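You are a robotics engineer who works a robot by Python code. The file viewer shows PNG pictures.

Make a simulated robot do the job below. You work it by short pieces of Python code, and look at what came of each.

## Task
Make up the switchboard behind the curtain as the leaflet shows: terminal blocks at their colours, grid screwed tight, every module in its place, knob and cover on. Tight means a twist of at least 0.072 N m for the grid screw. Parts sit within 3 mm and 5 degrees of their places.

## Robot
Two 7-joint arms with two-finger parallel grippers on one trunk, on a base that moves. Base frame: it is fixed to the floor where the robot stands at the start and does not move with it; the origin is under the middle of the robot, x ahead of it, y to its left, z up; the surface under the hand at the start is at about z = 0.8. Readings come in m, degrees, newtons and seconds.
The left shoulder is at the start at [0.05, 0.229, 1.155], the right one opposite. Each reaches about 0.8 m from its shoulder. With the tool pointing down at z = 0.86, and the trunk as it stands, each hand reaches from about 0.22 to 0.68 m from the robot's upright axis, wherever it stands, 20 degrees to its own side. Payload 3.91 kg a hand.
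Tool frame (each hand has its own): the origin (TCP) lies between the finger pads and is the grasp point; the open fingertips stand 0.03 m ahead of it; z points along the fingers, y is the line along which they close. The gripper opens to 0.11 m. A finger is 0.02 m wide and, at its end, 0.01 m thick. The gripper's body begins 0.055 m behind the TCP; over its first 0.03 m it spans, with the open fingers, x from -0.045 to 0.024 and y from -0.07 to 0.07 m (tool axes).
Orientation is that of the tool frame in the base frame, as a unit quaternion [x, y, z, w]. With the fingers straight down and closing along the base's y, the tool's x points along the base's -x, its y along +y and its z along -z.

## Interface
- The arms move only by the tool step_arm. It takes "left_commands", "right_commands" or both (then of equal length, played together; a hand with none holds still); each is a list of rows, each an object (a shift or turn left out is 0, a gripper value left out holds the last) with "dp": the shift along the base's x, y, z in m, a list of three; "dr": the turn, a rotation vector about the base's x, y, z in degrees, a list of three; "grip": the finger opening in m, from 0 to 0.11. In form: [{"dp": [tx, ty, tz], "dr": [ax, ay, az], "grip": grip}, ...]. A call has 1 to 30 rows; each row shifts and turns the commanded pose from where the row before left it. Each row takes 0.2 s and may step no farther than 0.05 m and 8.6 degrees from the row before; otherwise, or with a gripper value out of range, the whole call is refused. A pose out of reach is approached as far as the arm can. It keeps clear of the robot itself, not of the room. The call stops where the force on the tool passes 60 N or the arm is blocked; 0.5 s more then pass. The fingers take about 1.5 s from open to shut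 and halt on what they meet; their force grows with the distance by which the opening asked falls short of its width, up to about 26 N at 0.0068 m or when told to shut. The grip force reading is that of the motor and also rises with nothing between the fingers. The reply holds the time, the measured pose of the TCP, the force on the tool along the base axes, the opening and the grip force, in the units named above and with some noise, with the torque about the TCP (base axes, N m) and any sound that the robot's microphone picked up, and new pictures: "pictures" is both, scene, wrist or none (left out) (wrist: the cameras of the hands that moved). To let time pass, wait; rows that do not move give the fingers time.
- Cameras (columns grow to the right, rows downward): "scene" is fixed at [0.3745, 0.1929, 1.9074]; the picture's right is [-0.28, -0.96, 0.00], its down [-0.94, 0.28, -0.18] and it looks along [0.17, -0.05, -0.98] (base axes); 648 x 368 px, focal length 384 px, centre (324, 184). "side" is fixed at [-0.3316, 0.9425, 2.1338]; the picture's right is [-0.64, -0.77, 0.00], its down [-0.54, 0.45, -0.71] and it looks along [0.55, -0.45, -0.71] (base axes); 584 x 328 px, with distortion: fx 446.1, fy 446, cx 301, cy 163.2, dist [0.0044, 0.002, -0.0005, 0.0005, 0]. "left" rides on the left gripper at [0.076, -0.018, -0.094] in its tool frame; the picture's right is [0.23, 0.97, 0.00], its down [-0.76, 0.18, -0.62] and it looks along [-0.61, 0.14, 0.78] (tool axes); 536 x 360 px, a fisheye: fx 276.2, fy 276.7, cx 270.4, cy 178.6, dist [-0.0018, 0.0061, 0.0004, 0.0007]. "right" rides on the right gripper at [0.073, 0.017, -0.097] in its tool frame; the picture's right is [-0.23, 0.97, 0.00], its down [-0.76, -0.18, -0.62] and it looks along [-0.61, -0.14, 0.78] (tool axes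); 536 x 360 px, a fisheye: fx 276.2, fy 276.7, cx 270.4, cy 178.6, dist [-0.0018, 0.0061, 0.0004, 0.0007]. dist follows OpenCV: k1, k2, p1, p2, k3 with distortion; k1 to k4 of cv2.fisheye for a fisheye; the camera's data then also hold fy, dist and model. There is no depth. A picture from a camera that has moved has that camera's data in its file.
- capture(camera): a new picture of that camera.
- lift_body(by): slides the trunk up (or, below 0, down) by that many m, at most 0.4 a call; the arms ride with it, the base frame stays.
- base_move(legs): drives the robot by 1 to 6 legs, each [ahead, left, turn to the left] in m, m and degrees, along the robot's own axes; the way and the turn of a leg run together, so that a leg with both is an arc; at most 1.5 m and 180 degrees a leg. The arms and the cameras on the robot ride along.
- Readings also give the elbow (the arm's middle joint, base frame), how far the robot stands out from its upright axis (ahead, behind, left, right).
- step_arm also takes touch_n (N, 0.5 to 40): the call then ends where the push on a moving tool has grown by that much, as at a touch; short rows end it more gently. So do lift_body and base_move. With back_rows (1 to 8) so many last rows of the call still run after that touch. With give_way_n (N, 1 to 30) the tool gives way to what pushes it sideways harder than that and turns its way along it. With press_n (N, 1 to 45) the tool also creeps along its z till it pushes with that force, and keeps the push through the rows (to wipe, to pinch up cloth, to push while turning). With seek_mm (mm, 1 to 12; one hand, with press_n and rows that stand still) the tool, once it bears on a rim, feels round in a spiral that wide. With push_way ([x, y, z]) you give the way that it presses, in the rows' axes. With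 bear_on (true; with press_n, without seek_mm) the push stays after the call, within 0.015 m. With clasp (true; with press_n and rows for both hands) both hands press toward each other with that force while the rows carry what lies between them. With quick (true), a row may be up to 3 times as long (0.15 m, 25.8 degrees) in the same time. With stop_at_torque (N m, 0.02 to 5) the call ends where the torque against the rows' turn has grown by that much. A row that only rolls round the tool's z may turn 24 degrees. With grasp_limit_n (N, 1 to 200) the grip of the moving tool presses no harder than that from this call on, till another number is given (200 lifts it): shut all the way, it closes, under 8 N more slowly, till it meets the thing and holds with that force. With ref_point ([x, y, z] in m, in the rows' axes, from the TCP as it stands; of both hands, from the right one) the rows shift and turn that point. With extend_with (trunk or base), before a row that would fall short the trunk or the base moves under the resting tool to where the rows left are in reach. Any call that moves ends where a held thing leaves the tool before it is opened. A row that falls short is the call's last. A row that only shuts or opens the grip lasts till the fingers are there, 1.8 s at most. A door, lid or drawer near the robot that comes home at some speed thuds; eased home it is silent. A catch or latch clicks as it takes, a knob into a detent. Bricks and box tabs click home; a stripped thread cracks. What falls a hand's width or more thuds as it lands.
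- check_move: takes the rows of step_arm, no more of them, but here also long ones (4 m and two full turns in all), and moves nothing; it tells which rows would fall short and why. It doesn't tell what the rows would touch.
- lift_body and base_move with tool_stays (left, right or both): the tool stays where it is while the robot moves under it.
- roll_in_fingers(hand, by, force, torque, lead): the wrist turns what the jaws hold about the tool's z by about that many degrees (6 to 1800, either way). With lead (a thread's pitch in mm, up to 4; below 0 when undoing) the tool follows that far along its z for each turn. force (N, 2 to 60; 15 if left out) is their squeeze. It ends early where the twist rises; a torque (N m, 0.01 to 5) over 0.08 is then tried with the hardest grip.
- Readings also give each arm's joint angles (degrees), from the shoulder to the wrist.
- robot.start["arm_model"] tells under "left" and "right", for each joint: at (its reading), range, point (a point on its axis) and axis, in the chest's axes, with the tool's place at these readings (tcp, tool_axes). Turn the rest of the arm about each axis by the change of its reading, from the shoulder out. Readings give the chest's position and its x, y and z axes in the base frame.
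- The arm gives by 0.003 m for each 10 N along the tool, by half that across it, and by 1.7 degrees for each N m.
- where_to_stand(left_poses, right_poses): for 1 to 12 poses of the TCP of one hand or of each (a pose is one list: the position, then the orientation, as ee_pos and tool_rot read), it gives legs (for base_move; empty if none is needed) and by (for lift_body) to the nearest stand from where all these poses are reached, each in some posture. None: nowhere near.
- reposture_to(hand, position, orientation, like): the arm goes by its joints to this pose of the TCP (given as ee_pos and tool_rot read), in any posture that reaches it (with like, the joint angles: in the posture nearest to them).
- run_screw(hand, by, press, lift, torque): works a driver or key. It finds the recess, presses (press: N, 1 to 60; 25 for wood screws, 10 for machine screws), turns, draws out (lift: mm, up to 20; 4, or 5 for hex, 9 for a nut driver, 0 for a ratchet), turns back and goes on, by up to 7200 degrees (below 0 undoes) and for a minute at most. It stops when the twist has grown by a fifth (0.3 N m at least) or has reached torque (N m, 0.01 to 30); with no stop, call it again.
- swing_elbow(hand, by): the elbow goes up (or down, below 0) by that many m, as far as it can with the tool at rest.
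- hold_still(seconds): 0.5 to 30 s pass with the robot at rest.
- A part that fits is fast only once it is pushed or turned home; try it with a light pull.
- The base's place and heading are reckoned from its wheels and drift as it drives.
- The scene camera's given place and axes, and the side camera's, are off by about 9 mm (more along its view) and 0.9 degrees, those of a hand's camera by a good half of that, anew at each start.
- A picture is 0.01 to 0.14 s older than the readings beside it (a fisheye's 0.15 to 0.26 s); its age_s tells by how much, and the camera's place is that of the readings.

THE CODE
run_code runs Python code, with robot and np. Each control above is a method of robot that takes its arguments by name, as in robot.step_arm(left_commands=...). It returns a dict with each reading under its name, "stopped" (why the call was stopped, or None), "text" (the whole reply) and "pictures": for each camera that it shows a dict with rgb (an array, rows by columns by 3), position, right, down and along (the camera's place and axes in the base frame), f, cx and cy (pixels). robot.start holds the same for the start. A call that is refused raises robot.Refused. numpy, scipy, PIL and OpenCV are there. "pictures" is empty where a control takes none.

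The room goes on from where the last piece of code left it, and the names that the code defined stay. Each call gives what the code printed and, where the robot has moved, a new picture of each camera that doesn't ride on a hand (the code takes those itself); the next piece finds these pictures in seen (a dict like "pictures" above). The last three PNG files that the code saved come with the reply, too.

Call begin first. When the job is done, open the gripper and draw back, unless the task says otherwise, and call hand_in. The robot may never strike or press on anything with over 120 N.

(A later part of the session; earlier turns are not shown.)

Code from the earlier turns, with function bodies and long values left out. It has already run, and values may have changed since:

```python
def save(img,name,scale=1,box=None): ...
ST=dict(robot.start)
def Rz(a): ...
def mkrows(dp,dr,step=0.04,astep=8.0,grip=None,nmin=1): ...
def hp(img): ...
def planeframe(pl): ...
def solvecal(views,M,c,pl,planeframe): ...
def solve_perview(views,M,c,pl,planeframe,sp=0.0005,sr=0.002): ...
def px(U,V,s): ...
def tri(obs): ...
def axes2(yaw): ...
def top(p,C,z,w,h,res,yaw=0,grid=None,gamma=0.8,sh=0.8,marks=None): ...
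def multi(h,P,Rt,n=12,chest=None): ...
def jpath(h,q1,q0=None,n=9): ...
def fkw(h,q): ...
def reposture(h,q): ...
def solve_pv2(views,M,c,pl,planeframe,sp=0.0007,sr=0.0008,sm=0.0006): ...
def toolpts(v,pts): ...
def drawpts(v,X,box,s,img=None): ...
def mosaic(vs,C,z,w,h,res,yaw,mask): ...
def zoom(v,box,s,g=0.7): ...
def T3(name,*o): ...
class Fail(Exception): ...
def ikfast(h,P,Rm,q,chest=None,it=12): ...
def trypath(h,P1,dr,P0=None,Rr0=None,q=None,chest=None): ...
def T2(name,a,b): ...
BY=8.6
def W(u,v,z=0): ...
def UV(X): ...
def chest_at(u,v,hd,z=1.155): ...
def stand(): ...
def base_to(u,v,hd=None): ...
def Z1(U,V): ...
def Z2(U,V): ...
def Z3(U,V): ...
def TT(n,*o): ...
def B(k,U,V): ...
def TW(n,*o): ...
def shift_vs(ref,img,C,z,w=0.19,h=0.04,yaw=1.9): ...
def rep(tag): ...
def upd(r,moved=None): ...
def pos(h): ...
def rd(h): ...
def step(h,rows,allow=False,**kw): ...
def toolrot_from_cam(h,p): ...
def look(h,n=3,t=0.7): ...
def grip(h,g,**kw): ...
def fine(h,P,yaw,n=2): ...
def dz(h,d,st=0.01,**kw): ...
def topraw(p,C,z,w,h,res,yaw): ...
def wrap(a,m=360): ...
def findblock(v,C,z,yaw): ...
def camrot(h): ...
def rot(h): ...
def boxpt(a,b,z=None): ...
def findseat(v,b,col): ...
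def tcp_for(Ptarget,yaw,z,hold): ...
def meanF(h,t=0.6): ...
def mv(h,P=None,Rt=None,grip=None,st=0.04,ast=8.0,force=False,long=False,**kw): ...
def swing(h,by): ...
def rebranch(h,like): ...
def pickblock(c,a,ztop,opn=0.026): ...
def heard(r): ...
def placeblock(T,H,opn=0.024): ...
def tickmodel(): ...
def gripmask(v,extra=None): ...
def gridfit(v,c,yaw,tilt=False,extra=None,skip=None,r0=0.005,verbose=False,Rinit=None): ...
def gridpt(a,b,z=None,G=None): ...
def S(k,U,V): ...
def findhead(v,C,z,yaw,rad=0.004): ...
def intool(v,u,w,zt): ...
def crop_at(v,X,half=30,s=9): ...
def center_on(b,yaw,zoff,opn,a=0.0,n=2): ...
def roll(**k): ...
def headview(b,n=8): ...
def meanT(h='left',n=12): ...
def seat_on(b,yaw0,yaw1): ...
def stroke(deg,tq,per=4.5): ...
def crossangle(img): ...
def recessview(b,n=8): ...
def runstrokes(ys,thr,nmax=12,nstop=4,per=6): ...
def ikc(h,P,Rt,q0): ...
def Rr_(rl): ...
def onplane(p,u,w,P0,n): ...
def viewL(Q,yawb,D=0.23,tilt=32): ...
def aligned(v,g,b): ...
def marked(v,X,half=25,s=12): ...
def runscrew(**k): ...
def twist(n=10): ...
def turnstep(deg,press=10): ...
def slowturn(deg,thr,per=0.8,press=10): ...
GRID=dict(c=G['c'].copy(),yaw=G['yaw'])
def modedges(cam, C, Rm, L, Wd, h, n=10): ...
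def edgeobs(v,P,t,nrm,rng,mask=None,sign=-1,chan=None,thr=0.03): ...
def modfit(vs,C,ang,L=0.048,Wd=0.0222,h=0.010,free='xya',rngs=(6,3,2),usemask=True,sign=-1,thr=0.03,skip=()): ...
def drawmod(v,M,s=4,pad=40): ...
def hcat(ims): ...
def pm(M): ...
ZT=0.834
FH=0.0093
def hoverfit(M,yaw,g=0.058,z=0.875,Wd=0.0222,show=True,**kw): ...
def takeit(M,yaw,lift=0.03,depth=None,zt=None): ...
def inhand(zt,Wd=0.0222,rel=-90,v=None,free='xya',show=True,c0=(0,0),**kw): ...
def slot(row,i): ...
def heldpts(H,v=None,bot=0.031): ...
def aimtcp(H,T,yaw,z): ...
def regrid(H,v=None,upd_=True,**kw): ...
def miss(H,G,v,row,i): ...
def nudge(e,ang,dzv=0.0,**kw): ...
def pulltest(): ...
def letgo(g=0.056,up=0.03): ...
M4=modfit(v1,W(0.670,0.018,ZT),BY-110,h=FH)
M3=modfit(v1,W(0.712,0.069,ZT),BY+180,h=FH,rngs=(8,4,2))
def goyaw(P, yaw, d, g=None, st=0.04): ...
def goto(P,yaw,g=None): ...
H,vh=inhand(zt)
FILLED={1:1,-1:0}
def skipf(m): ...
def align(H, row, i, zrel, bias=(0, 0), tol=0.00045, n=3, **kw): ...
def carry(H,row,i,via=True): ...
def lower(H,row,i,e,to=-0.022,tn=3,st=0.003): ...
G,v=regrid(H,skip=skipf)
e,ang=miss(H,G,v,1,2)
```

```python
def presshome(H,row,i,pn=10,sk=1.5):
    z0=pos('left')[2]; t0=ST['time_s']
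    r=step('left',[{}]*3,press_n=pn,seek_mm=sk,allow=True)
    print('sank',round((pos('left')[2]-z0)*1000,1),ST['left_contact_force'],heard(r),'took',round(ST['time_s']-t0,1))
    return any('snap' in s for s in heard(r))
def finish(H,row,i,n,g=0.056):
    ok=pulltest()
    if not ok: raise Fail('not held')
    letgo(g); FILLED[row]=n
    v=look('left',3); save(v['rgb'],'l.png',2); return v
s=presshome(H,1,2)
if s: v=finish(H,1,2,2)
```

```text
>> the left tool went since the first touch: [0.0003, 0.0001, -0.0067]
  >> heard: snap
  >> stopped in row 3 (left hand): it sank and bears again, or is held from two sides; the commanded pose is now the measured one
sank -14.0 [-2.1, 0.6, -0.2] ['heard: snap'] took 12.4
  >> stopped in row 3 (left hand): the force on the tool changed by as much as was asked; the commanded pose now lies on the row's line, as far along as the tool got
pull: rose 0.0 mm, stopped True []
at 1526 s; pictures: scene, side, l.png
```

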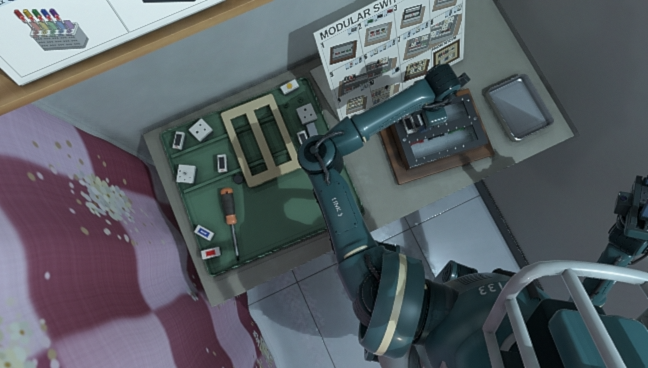

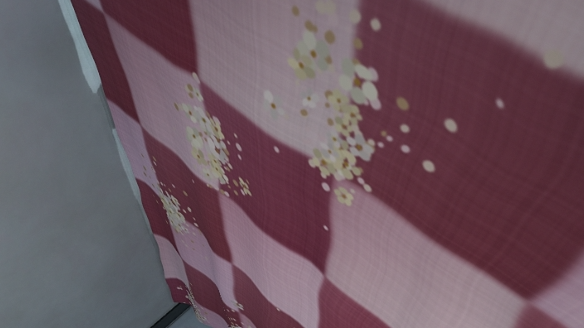

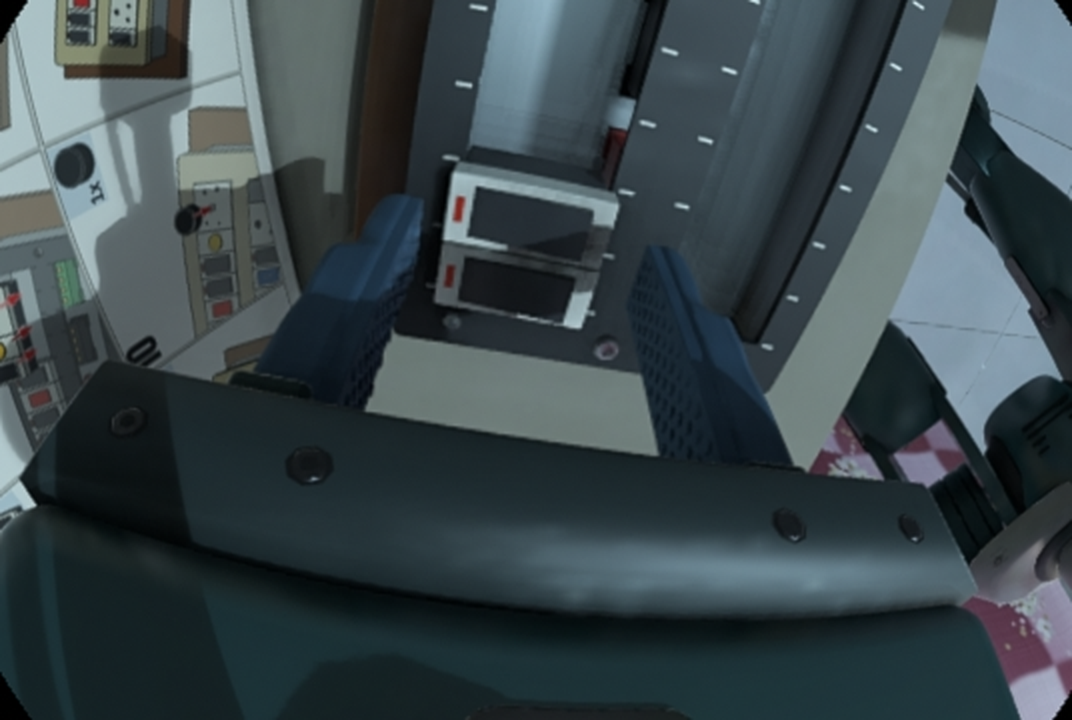

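```python
mv('left',[*pos('left')[:2],0.98],None)
goto(W(0.58,0.15,0.98),BY+130,0.058)
goto(W(0.53,0.39,0.93),BY+165)
v=look('left',3); save(v['rgb'],'l.png',2)
save(top(v,W(0.56,0.41,0),ZT,0.16,0.18,0.0002,BY,grid=0.02),'t.png')
```

```text
q [64.8, 118.0, -70.1, 128.3, -82.7, 80.7, 2.4] elbow [0.38  0.371 1.217]
q [69.7, 141.9, -96.7, 106.8, -79.3, 67.5, -13.1] elbow [0.253 0.383 1.232]
at 1534 s; pictures: scene, side, l.png, t.png
```

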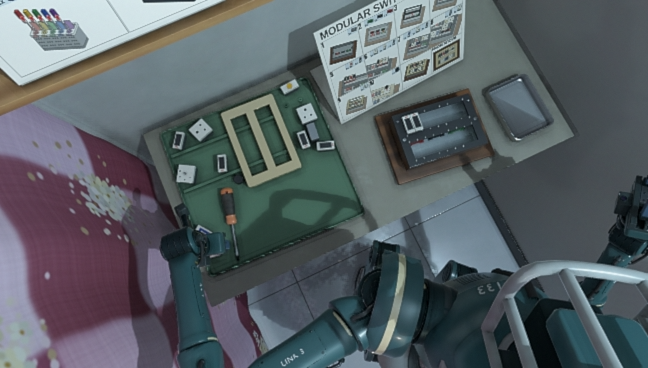

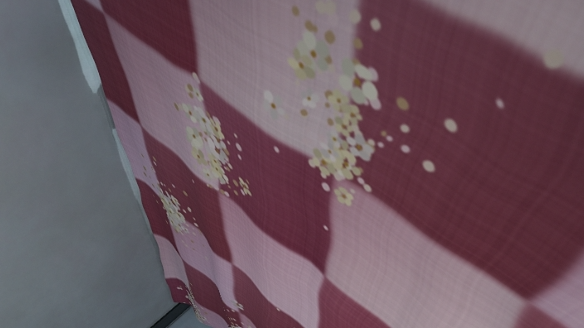

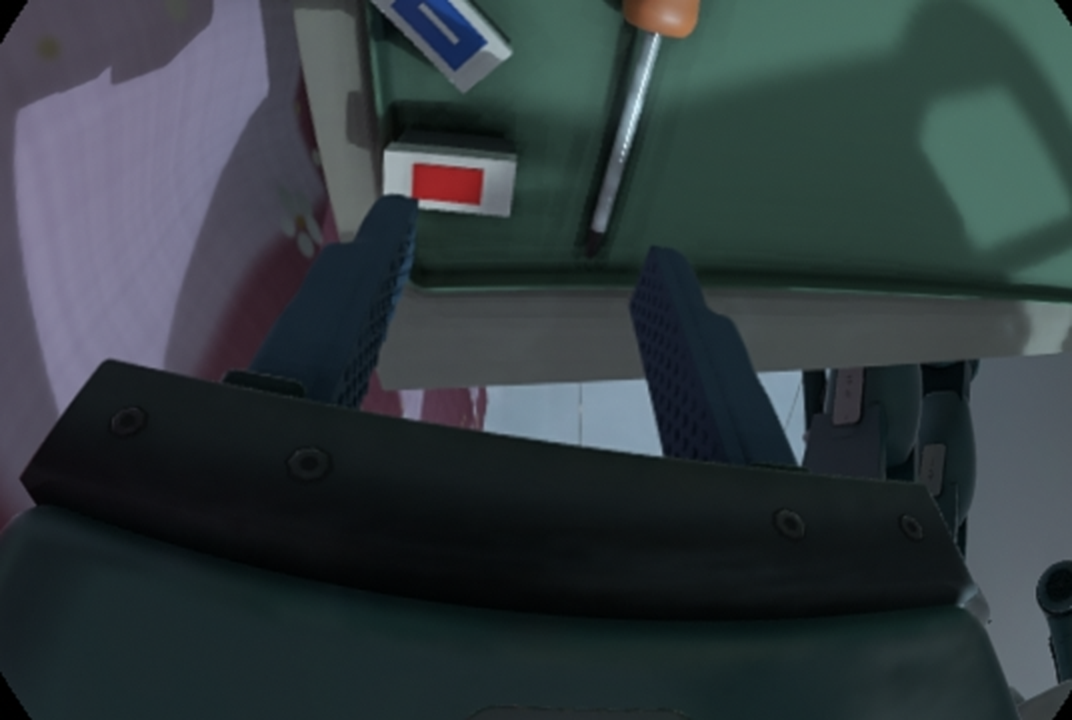

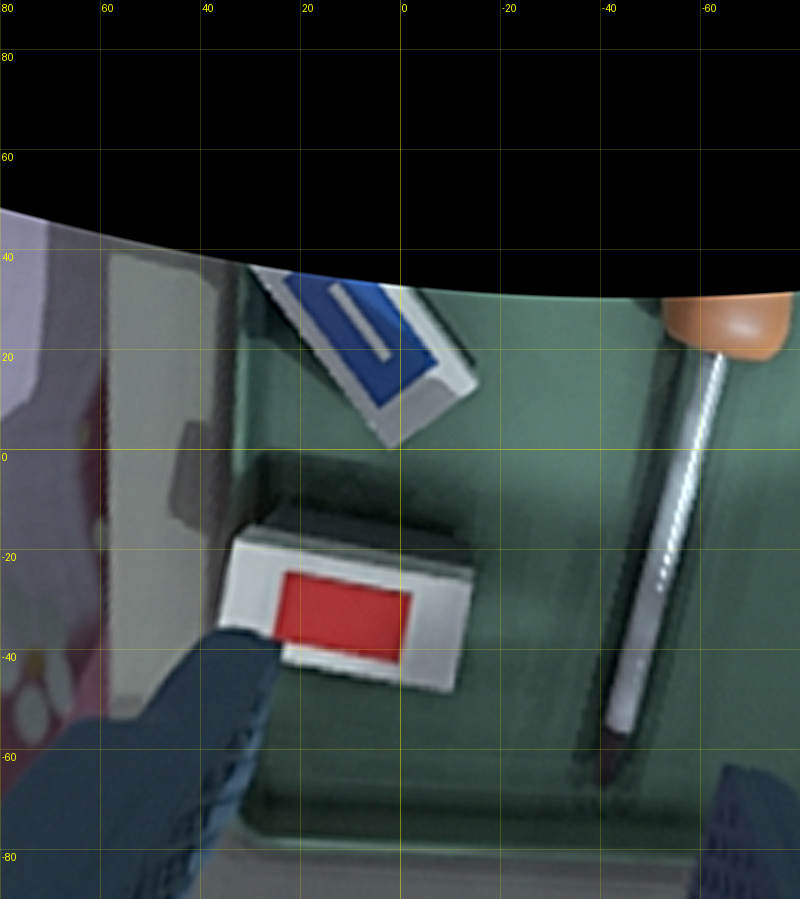

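```python
MR=modfit(v,W(0.5265,0.4215,ZT),BY+80.5,h=FH); pm(MR)
v,M=hoverfit(MR,MR['ang']+90); print(UV(ST['left_elbow']))
Mz=modfit(v,M['c'],M['ang'],h=FH,free='xyaz'); pm(Mz)
```

```text
UV [0.5269 0.4212 0.834 ] ang(bench) 79.2 LWh [48.  22.2  9.3] [3, 5, 6, 10] rms 0.09 inl 1.00
UV [0.5285 0.421  0.834 ] ang(bench) 79.1 LWh [48.  22.2  9.3] [5, 4, 10, 10] rms 0.10 inl 1.00
offset in tool mm [ 1.8 -0.3 41. ] yaw 90.1 q [74.3, 138.7, -107.3, 99.4, -81.7, 61.1, -13.6]
[0.2639 0.3872 1.2064]
UV [0.5287 0.421  0.8343] ang(bench) 79.1 LWh [48.  22.2  9.3] [5, 4, 10, 10] rms 0.10 inl 1.00
at 1537 s; pictures: scene, side, m.png
```

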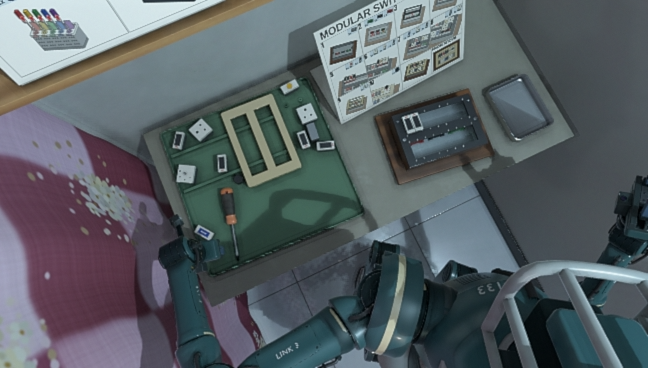

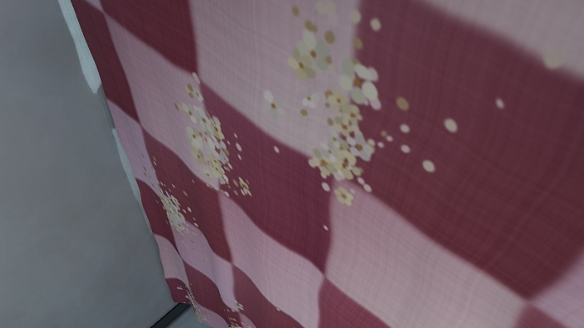

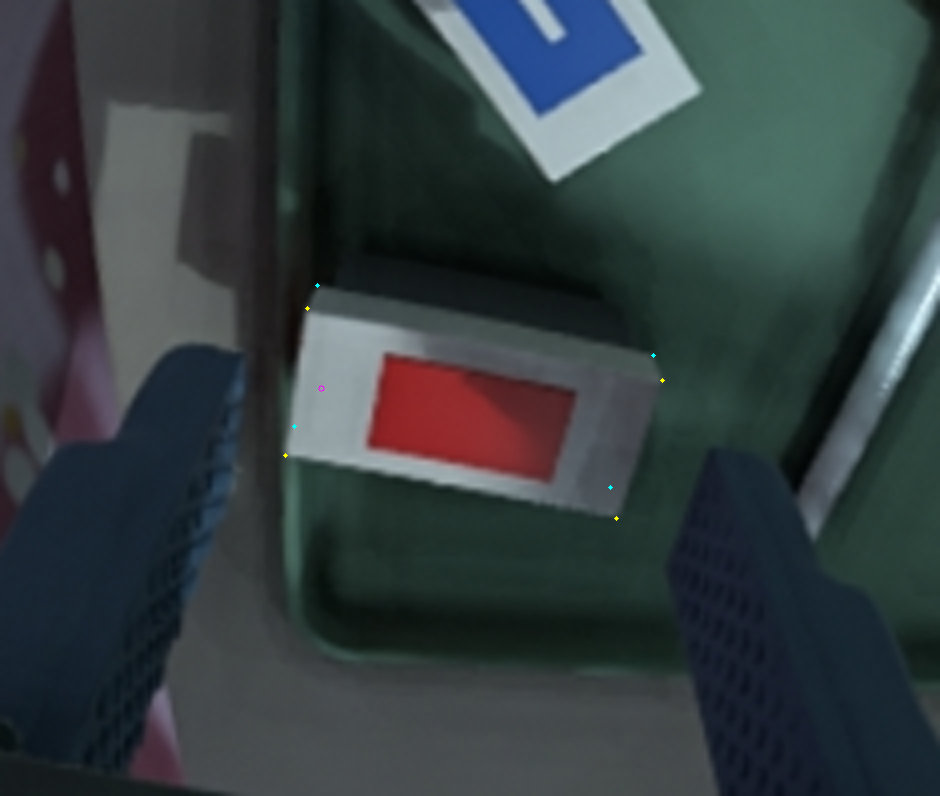

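```python
zt=takeit(M,M['ang']+90)
H,vh=inhand(zt); H2,_=inhand(zt,v=vh,free='xyaz',show=False)
assert abs(H['c'][0])<0.003 and abs(ST['left_finger_gap']-0.047)<0.001
mv('left',[*pos('left')[:2],0.93],None)
goto(W(0.58,0.15,0.965),BY+130)
carry(H,1,3)
G,v,e,ang=align(H,1,3,0.016,bias=(0.0004,-0.0001))
save(v['rgb'],'l.png',2)
```

```text
zg 0.8568 read 0.8574
gap 0.0469 26.1 [0.1, 0.9, 0.4]
in hand: fwd 0.84 left -0.09 z -22.77  ang -90.0 [48.  22.2  9.3] [5, 3, 10, 10] rms 0.12 inl 1.00
in hand: fwd 0.62 left -0.06 z -22.32  ang -89.9 [48.  22.2  9.3] [5, 3, 10, 10] rms 0.09 inl 1.00
q [63.1, 117.5, -72.0, 128.2, -84.4, 77.6, 2.4] elbow [0.382 0.371 1.216]
q [75.6, 35.6, -69.2, 87.9, -102.6, 101.7, -8.0] elbow [0.589 0.042 1.096]
grid [ 0.6072 -0.1923  0.87  ] yaw 1.08 n 14 rms 0.17
module bottom - slot: a -0.76 b 1.39 z 18.00 mm, ang -0.09, lean a 0.24 b -0.06
grid [ 0.6078 -0.1921  0.8696] yaw 1.11 n 14 rms 0.16
module bottom - slot: a -0.27 b -0.01 z 15.93 mm, ang -0.11, lean a 0.22 b -0.05
grid [ 0.6084 -0.1923  0.8696] yaw 1.12 n 14 rms 0.16
module bottom - slot: a -0.17 b 0.12 z 15.91 mm, ang -0.11, lean a 0.21 b -0.05
at 1554 s; pictures: scene, side, h.png, l.png
```

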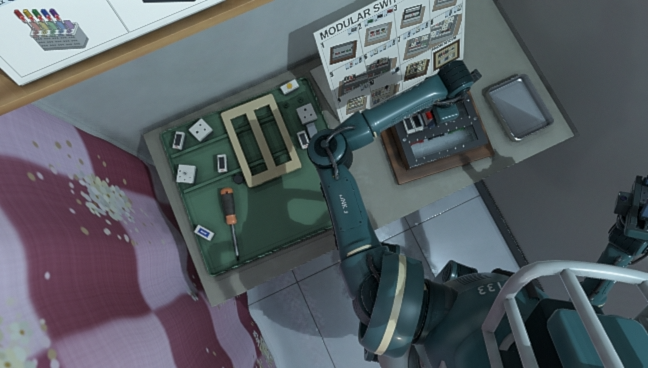

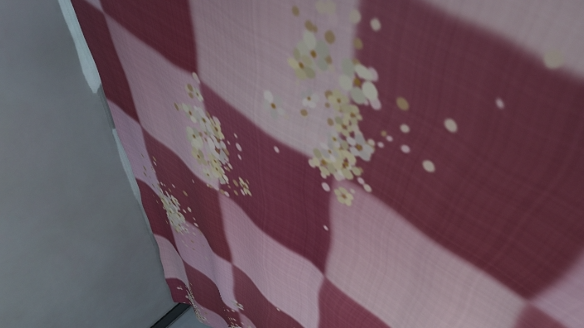

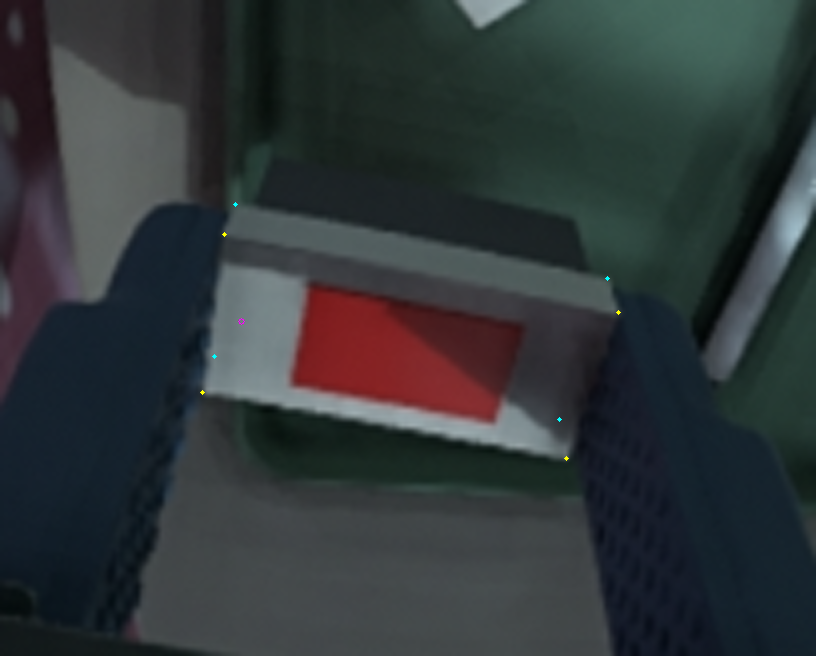

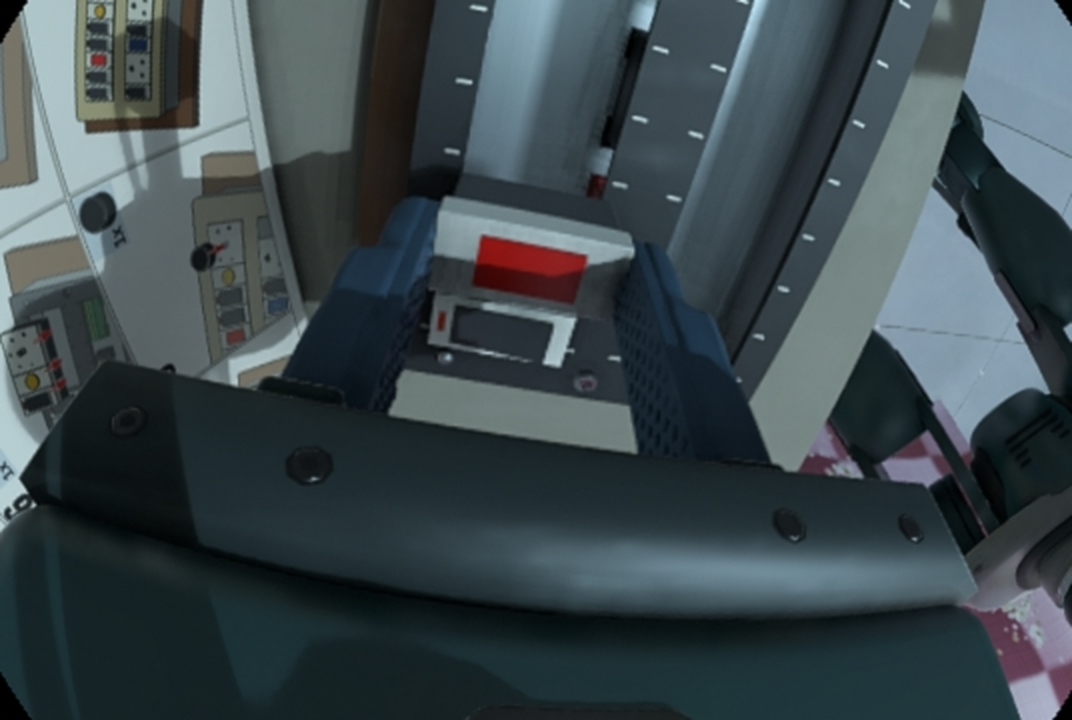

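```python
def insert(H,row,i,n,e,bias=(0.0004,0.0002),**kw):
    d,r=lower(H,row,i,e,to=0.003)
    if r['stopped']: raise Fail('touched early')
    G,v,e,ang=align(H,row,i,0.003,bias=bias,n=2,tol=0.0006,**kw)
    d,r=lower(H,row,i,e)
    G,v=regrid(H,skip=skipf,**kw); e,ang=miss(H,G,v,row,i); save(v['rgb'][0:220,130:420],'c.png',3)
    if -e[2]>-0.005 or np.hypot(*e[:2])>0.0016: raise Fail('not in the slot')
    if not presshome(H,row,i): raise Fail('no snap')
    return finish(H,row,i,n)
v=insert(H,1,3,3,e)
```

```text
bottom rel grid top mm 3.0 [0.1, 0.0, -0.9] []
grid [ 0.6081 -0.1922  0.8694] yaw 1.20 n 12 rms 0.15
module bottom - slot: a -0.20 b 0.10 z 3.16 mm, ang -0.11, lean a 0.06 b -0.01
grid [ 0.6079 -0.192   0.869 ] yaw 1.08 n 12 rms 0.20
module bottom - slot: a 0.80 b -0.23 z 3.28 mm, ang -0.06, lean a 0.06 b -0.01
  >> stopped in row 5 (left hand): the force on the tool changed by as much as was asked; the commanded pose now lies on the row's line, as far along as the tool got
bottom rel grid top mm -7.9 [0.3, -0.1, -3.8] []
grid [ 0.6078 -0.1933  0.8697] yaw 1.09 n 12 rms 0.17
module bottom - slot: a 0.72 b 0.84 z -6.49 mm, ang -0.06, lean a 0.14 b -0.01
  >> the left tool went since the first touch: [-0.0001, 0.0, -0.0068]
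  >> heard: snap
  >> stopped in row 3 (left hand): it sank and bears again, or is held from two sides; the commanded pose is now the measured one
sank -14.9 [-2.8, 1.8, 0.1] ['heard: snap'] took 14.6
  >> stopped in row 3 (left hand): the force on the tool changed by as much as was asked; the commanded pose now lies on the row's line, as far along as the tool got
pull: rose 0.0 mm, stopped True []
at 1578 s; pictures: scene, side, c.png, l.png
```

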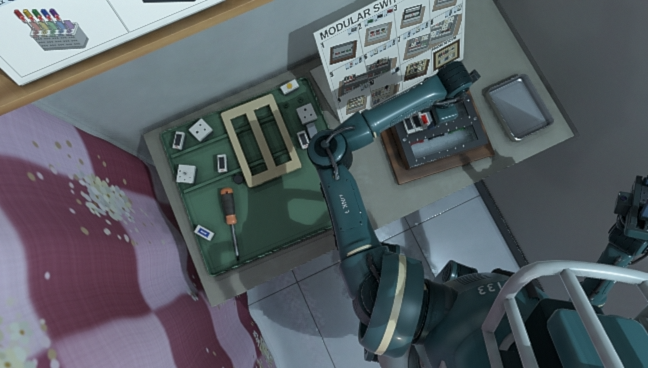

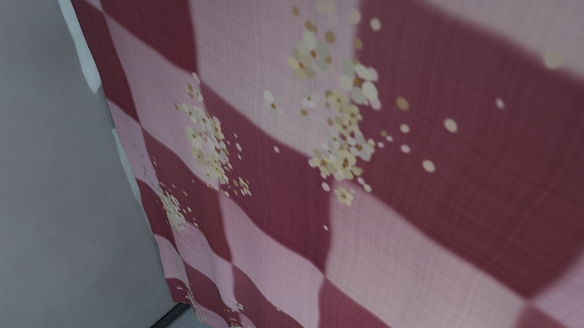

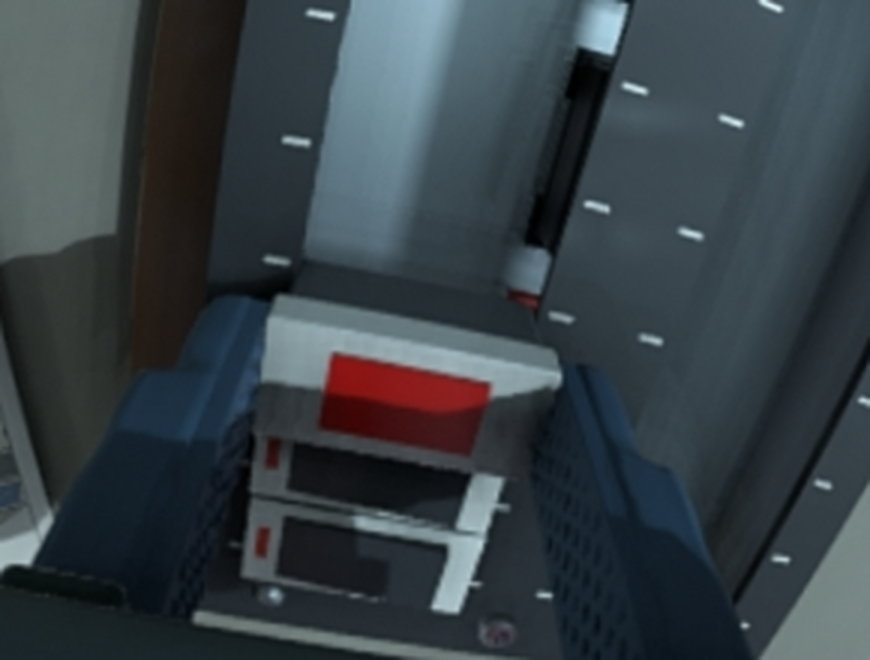

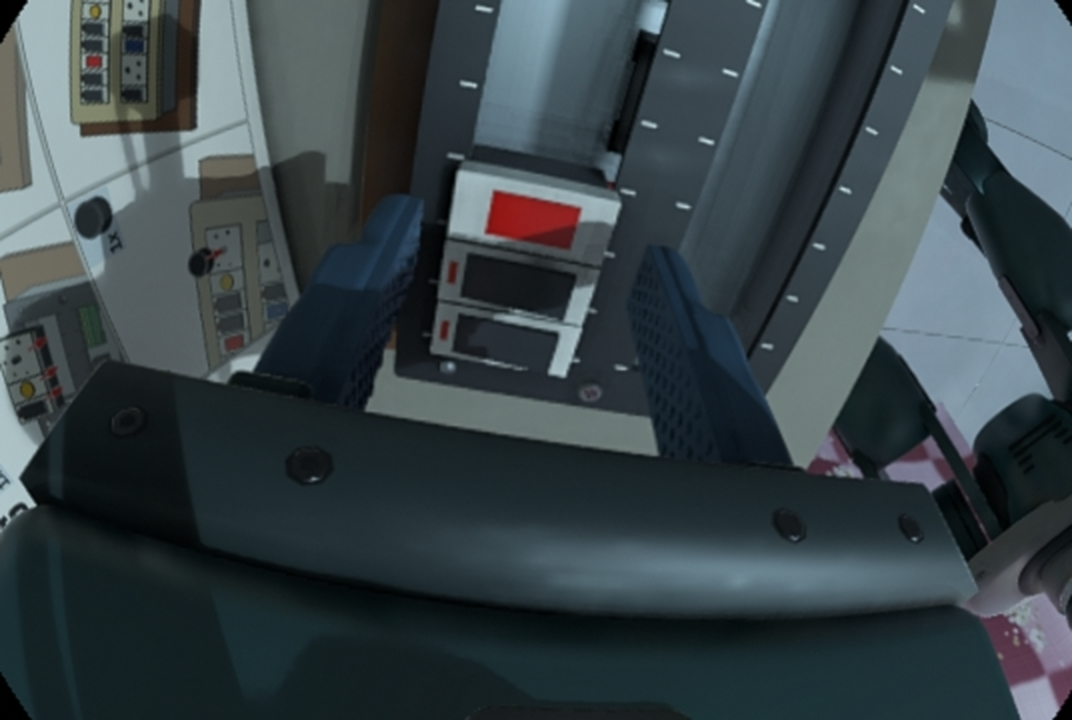

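```python
mv('left',[*pos('left')[:2],0.97],None)
goto(W(0.68,0.0,0.97),BY+90,0.058)
goto(W(0.71,0.13,0.93),BY+90)
vA=look('left',3); save(vA['rgb'],'l.png',2)
save(top(vA,W(0.73,0.05,0),ZT,0.14,0.2,0.0002,BY,grid=0.01),'t.png')
```

```text
q [66.2, 78.5, -62.2, 104.4, -93.2, 95.4, -24.8] elbow [0.537 0.262 1.133]
q [57.4, 94.9, -66.3, 98.1, -88.5, 81.0, -45.8] elbow [0.484 0.32  1.163]
at 1583 s; pictures: scene, side, l.png, t.png
```

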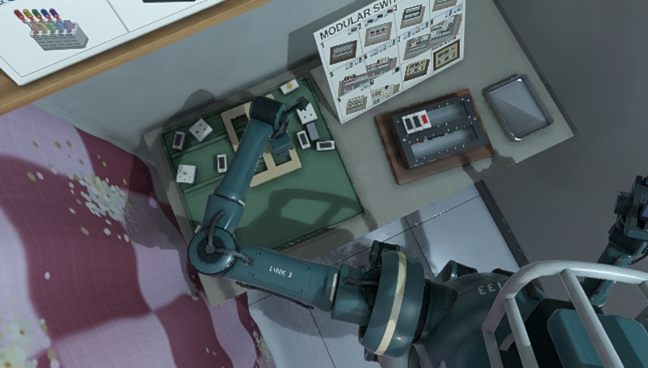

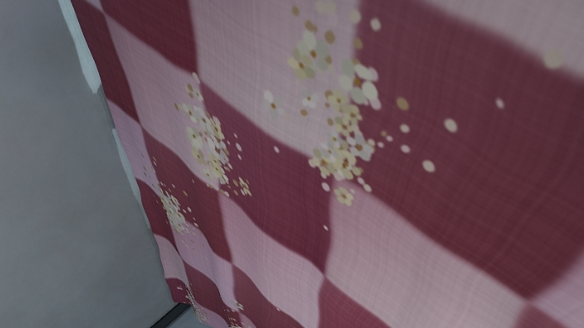

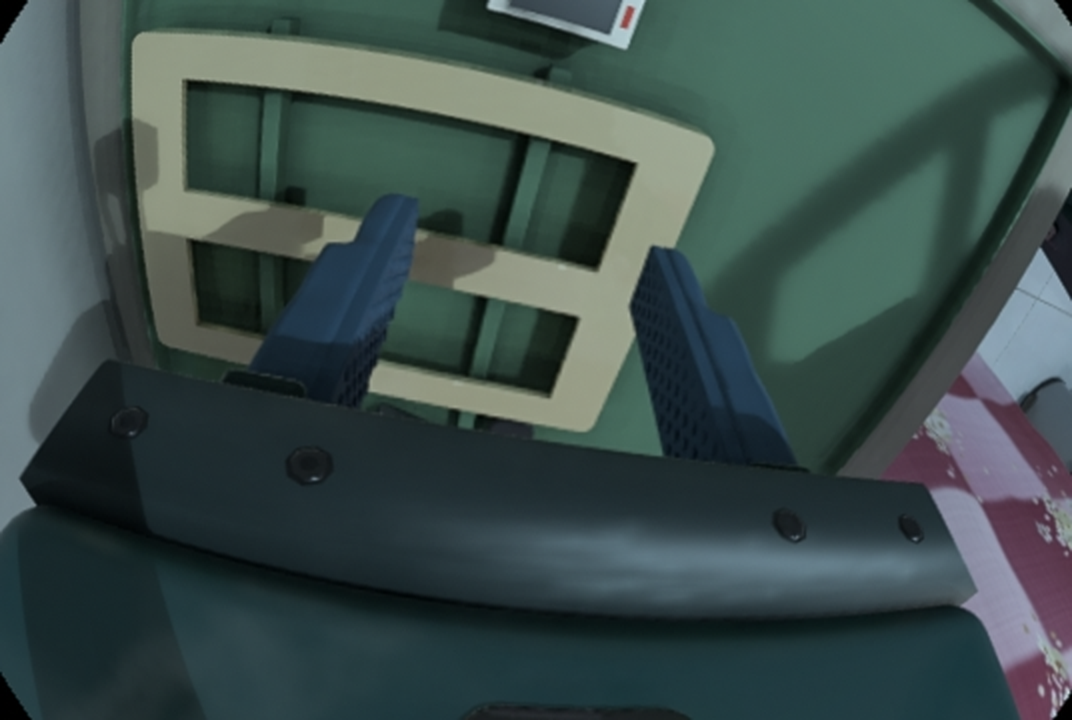

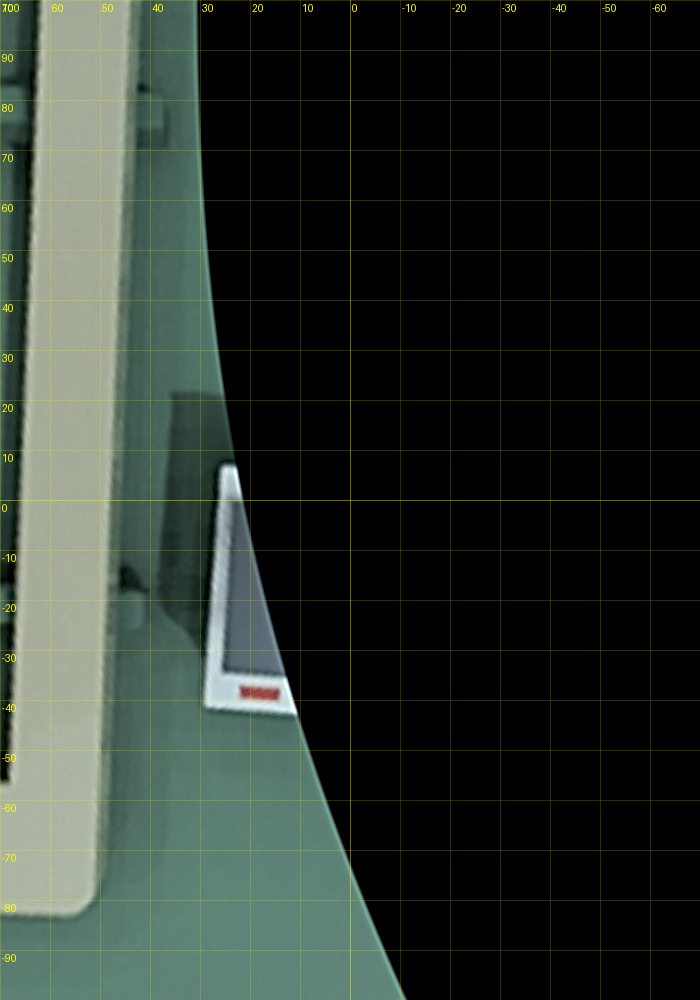

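```python
mv('left',W(0.71,0.045,0.93),BY+90)
vA=look('left',3); save(vA['rgb'],'l.png',2)
save(top(vA,W(0.73,0.05,0),ZT,0.14,0.2,0.0002,BY,grid=0.01),'t.png')
```

```text
at 1585 s; pictures: scene, side, l.png, t.png
```

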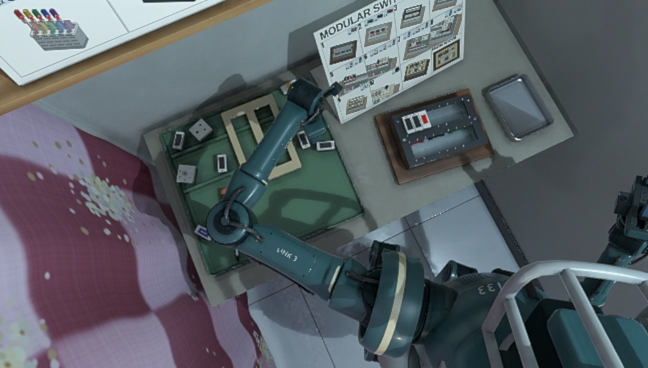

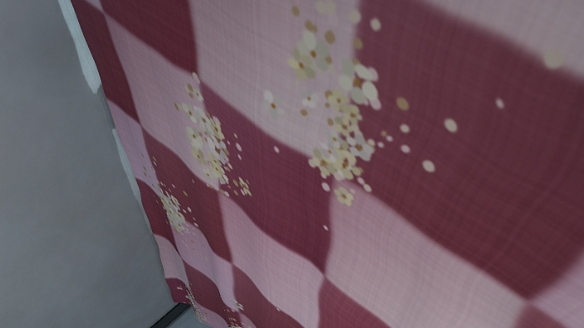

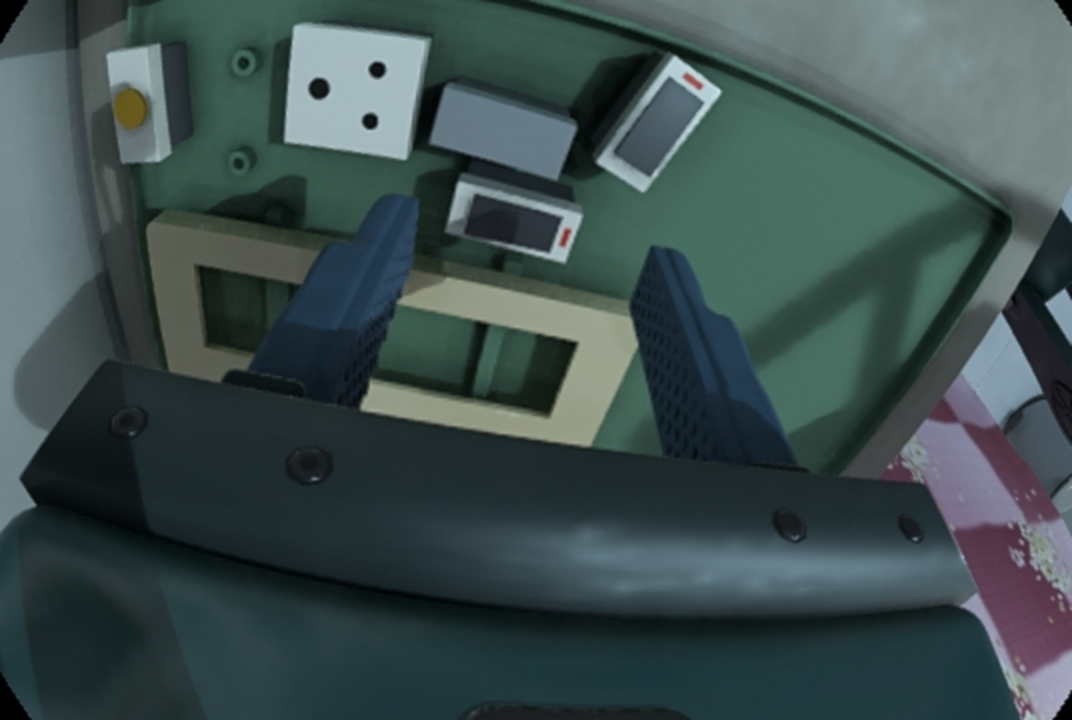

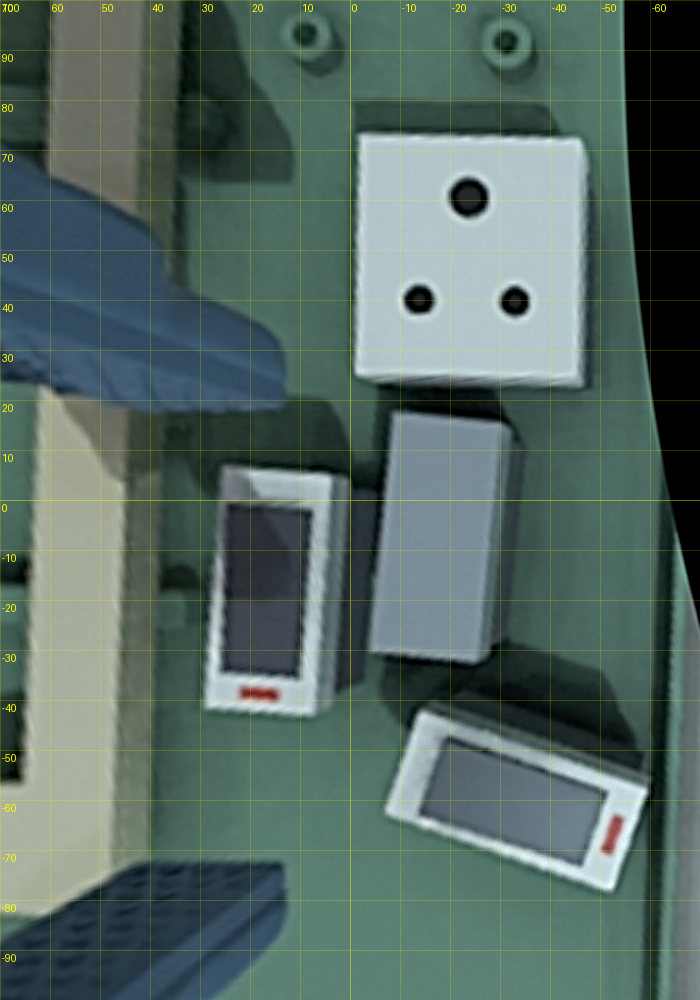

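```python
M3=modfit(vA,M3['c'],M3['ang'],h=FH); pm(M3)
M4=modfit(vA,M4['c'],M4['ang'],h=FH); pm(M4)
MS2=modfit(vA,W(0.779,0.0265,ZT),BY-1,Wd=0.0447,h=FH,free='xyaLW'); pm(MS2)
MB=modfit(vA,W(0.723,0.0345,ZT),BY-5,h=FH,free='xyaLW',thr=0.015); pm(MB)
mv('left',W(0.70,0.07,0.94),BY+90)
goto([*M3['c'][:2],0.93],M3['ang']+90,0.057)
v,M=hoverfit(M3,M3['ang']+90,g=0.057)
Mz=modfit(v,M['c'],M['ang'],h=FH,free='xyaz'); pm(Mz)
```

```text
UV [0.7118 0.0664 0.834 ] ang(bench) 176.1 LWh [48.  22.2  9.3] [5, 5, 10, 10] rms 0.11 inl 1.00
UV [0.6673 0.0176 0.834 ] ang(bench) -109.1 LWh [48.  22.2  9.3] [5, 5, 10] rms 0.10 inl 1.00
UV [0.7795 0.0264 0.834 ] ang(bench) -1.1 LWh [46.7 44.2  9.3] [10, 9, 10, 10] rms 0.11 inl 0.87
UV [0.7227 0.034  0.834 ] ang(bench) -6.0 LWh [48.2 19.7  9.3] [5, 5, 10, 10] rms 0.08 inl 1.00
q [53.4, 85.3, -57.4, 98.0, -93.0, 86.5, 138.4] elbow [0.518 0.293 1.138]
UV [0.7119 0.0651 0.834 ] ang(bench) 175.6 LWh [48.  22.2  9.3] [2, 5, 10, 10] rms 0.19 inl 0.93
offset in tool mm [-0.9 -0.1 41.2] yaw 90.4 q [47.9, 83.7, -60.7, 96.2, -95.6, 77.6, 138.4]
UV [0.7115 0.066  0.8358] ang(bench) 175.6 LWh [48.  22.2  9.3] [2, 5, 10, 10] rms 0.10 inl 1.00
at 1595 s; pictures: scene, side, m.png
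```

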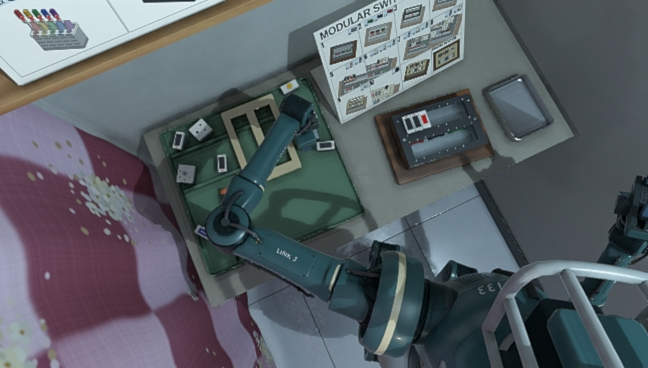

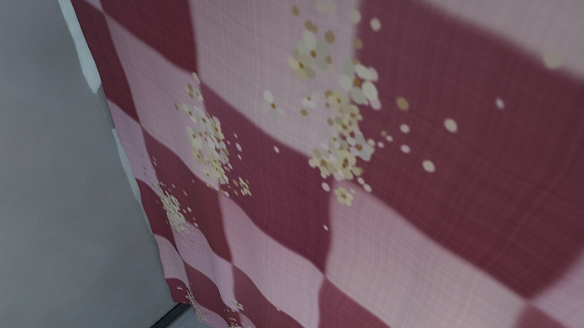

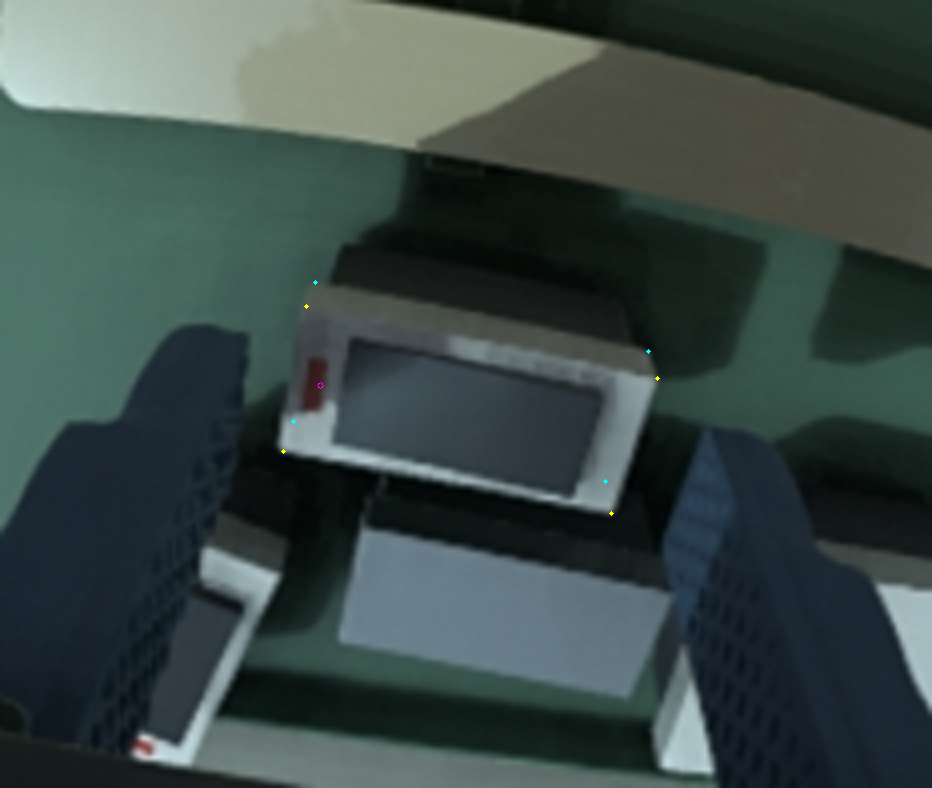

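```python
def pickup(Mz,Wd=0.0222,rel=-90,lift=0.035,**kw):
    zt=takeit(Mz,Mz['ang']-rel,zt=Mz['c'][2],lift=lift)
    H1,vh=inhand(zt,Wd=Wd,rel=rel,show=False,**kw); H2,_=inhand(zt,Wd=Wd,rel=rel,v=vh,free='xyaz',show=False,**kw)
    z=-(H1['c'][2]*0.35+H2['c'][2]*0.65) if abs(H1['c'][2]-H2['c'][2])<0.0015 else zt
    H,_=inhand(z,Wd=Wd,rel=rel,v=vh,**kw)
    assert abs(H['c'][0])<0.003 and abs(ST['left_finger_gap']-0.047)<0.001
    return H
H=pickup(Mz)
mv('left',[*pos('left')[:2],0.94],None)
goto(W(0.62,0.03,0.965),BY+170)
carry(H,1,4)
G,v,e,ang=align(H,1,4,0.016,bias=(0.0004,-0.0001))
save(v['rgb'],'l.png',2)
```

```text
zg 0.8579 read 0.8569
gap 0.047 26.1 [-0.6, -0.1, -0.4]
in hand: fwd -0.90 left -0.59 z -22.08  ang -90.3 [48.  22.2  9.3] [1, 5, 9, 10] rms 0.14 inl 0.96
in hand: fwd -0.24 left -0.19 z -23.35  ang -90.1 [48.  22.2  9.3] [1, 5, 9, 10] rms 0.09 inl 1.00
in hand: fwd -0.47 left -0.31 z -22.91  ang -90.2 [48.  22.2  9.3] [1, 5, 9, 10] rms 0.10 inl 1.00
q [51.7, 89.6, -51.7, 119.9, -90.4, 90.2, 60.8] elbow [0.502 0.307 1.154]
q [76.1, 31.5, -68.4, 83.3, -103.2, 102.3, -8.9] elbow [0.58  0.022 1.097]
grid [ 0.6081 -0.1918  0.8686] yaw 1.25 n 15 rms 0.26
module bottom - slot: a -1.57 b 0.73 z 19.65 mm, ang 0.19, lean a -0.28 b -0.23
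grid [ 0.6081 -0.1929  0.8691] yaw 1.07 n 15 rms 0.19
module bottom - slot: a 0.53 b 0.70 z 14.73 mm, ang 0.28, lean a -0.12 b -0.24
grid [ 0.6078 -0.1938  0.8689] yaw 1.11 n 15 rms 0.17
module bottom - slot: a 0.66 b 0.72 z 14.89 mm, ang 0.26, lean a -0.12 b -0.25
at 1612 s; pictures: scene, side, h.png, l.png
```

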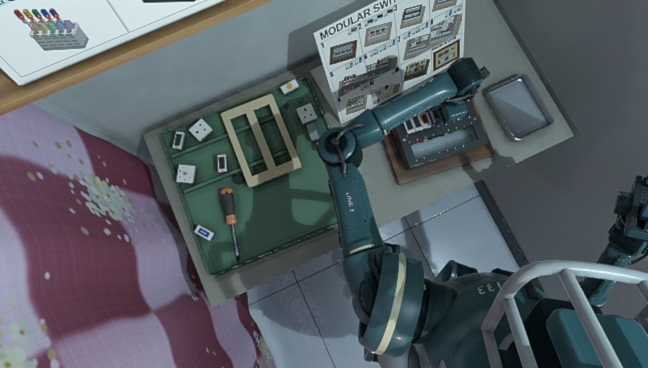

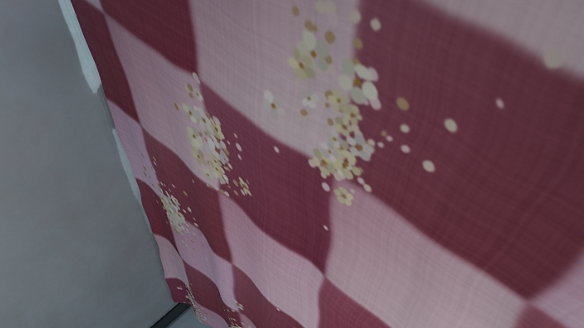

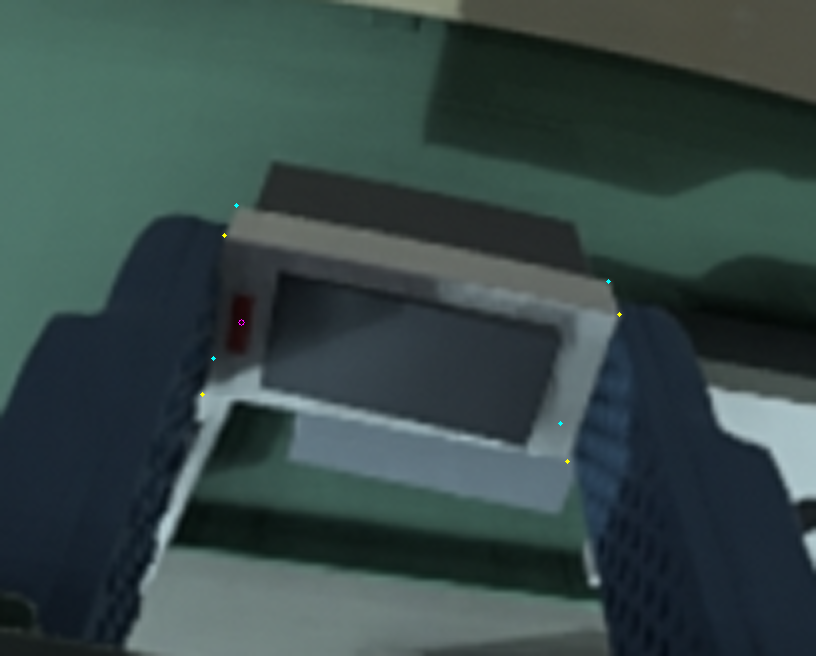

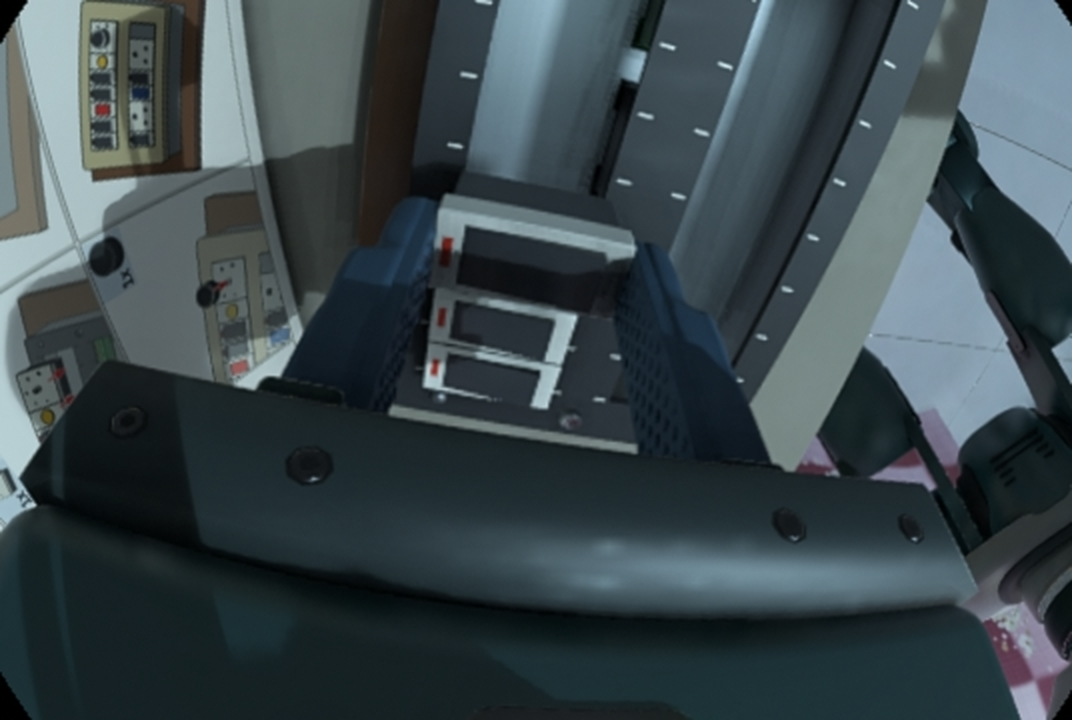

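```python
v=insert(H,1,4,4,e)
```

```text
bottom rel grid top mm 3.1 [-0.2, 0.7, 0.6] []
grid [ 0.6079 -0.1926  0.8681] yaw 1.03 n 12 rms 0.16
module bottom - slot: a 0.44 b -0.05 z 3.87 mm, ang 0.28, lean a -0.14 b -0.26
  >> stopped in row 6 (left hand): the force on the tool changed by as much as was asked; the commanded pose now lies on the row's line, as far along as the tool got
bottom rel grid top mm -7.3 [0.4, 0.8, -2.9] []
grid [ 0.6069 -0.193   0.8685] yaw 1.17 n 13 rms 0.19
module bottom - slot: a 0.47 b 0.20 z -7.02 mm, ang 0.26, lean a -0.12 b -0.23
  >> the left tool went since the first touch: [0.0003, 0.0002, -0.0063]
  >> heard: snap
  >> stopped in row 3 (left hand): it sank and bears again, or is held from two sides; the commanded pose is now the measured one
sank -12.5 [0.9, 0.5, -0.3] ['heard: snap'] took 11.0
  >> stopped in row 3 (left hand): the force on the tool changed by as much as was asked; the commanded pose now lies on the row's line, as far along as the tool got
pull: rose 0.0 mm, stopped True []
at 1631 s; pictures: scene, side, c.png, l.png
```

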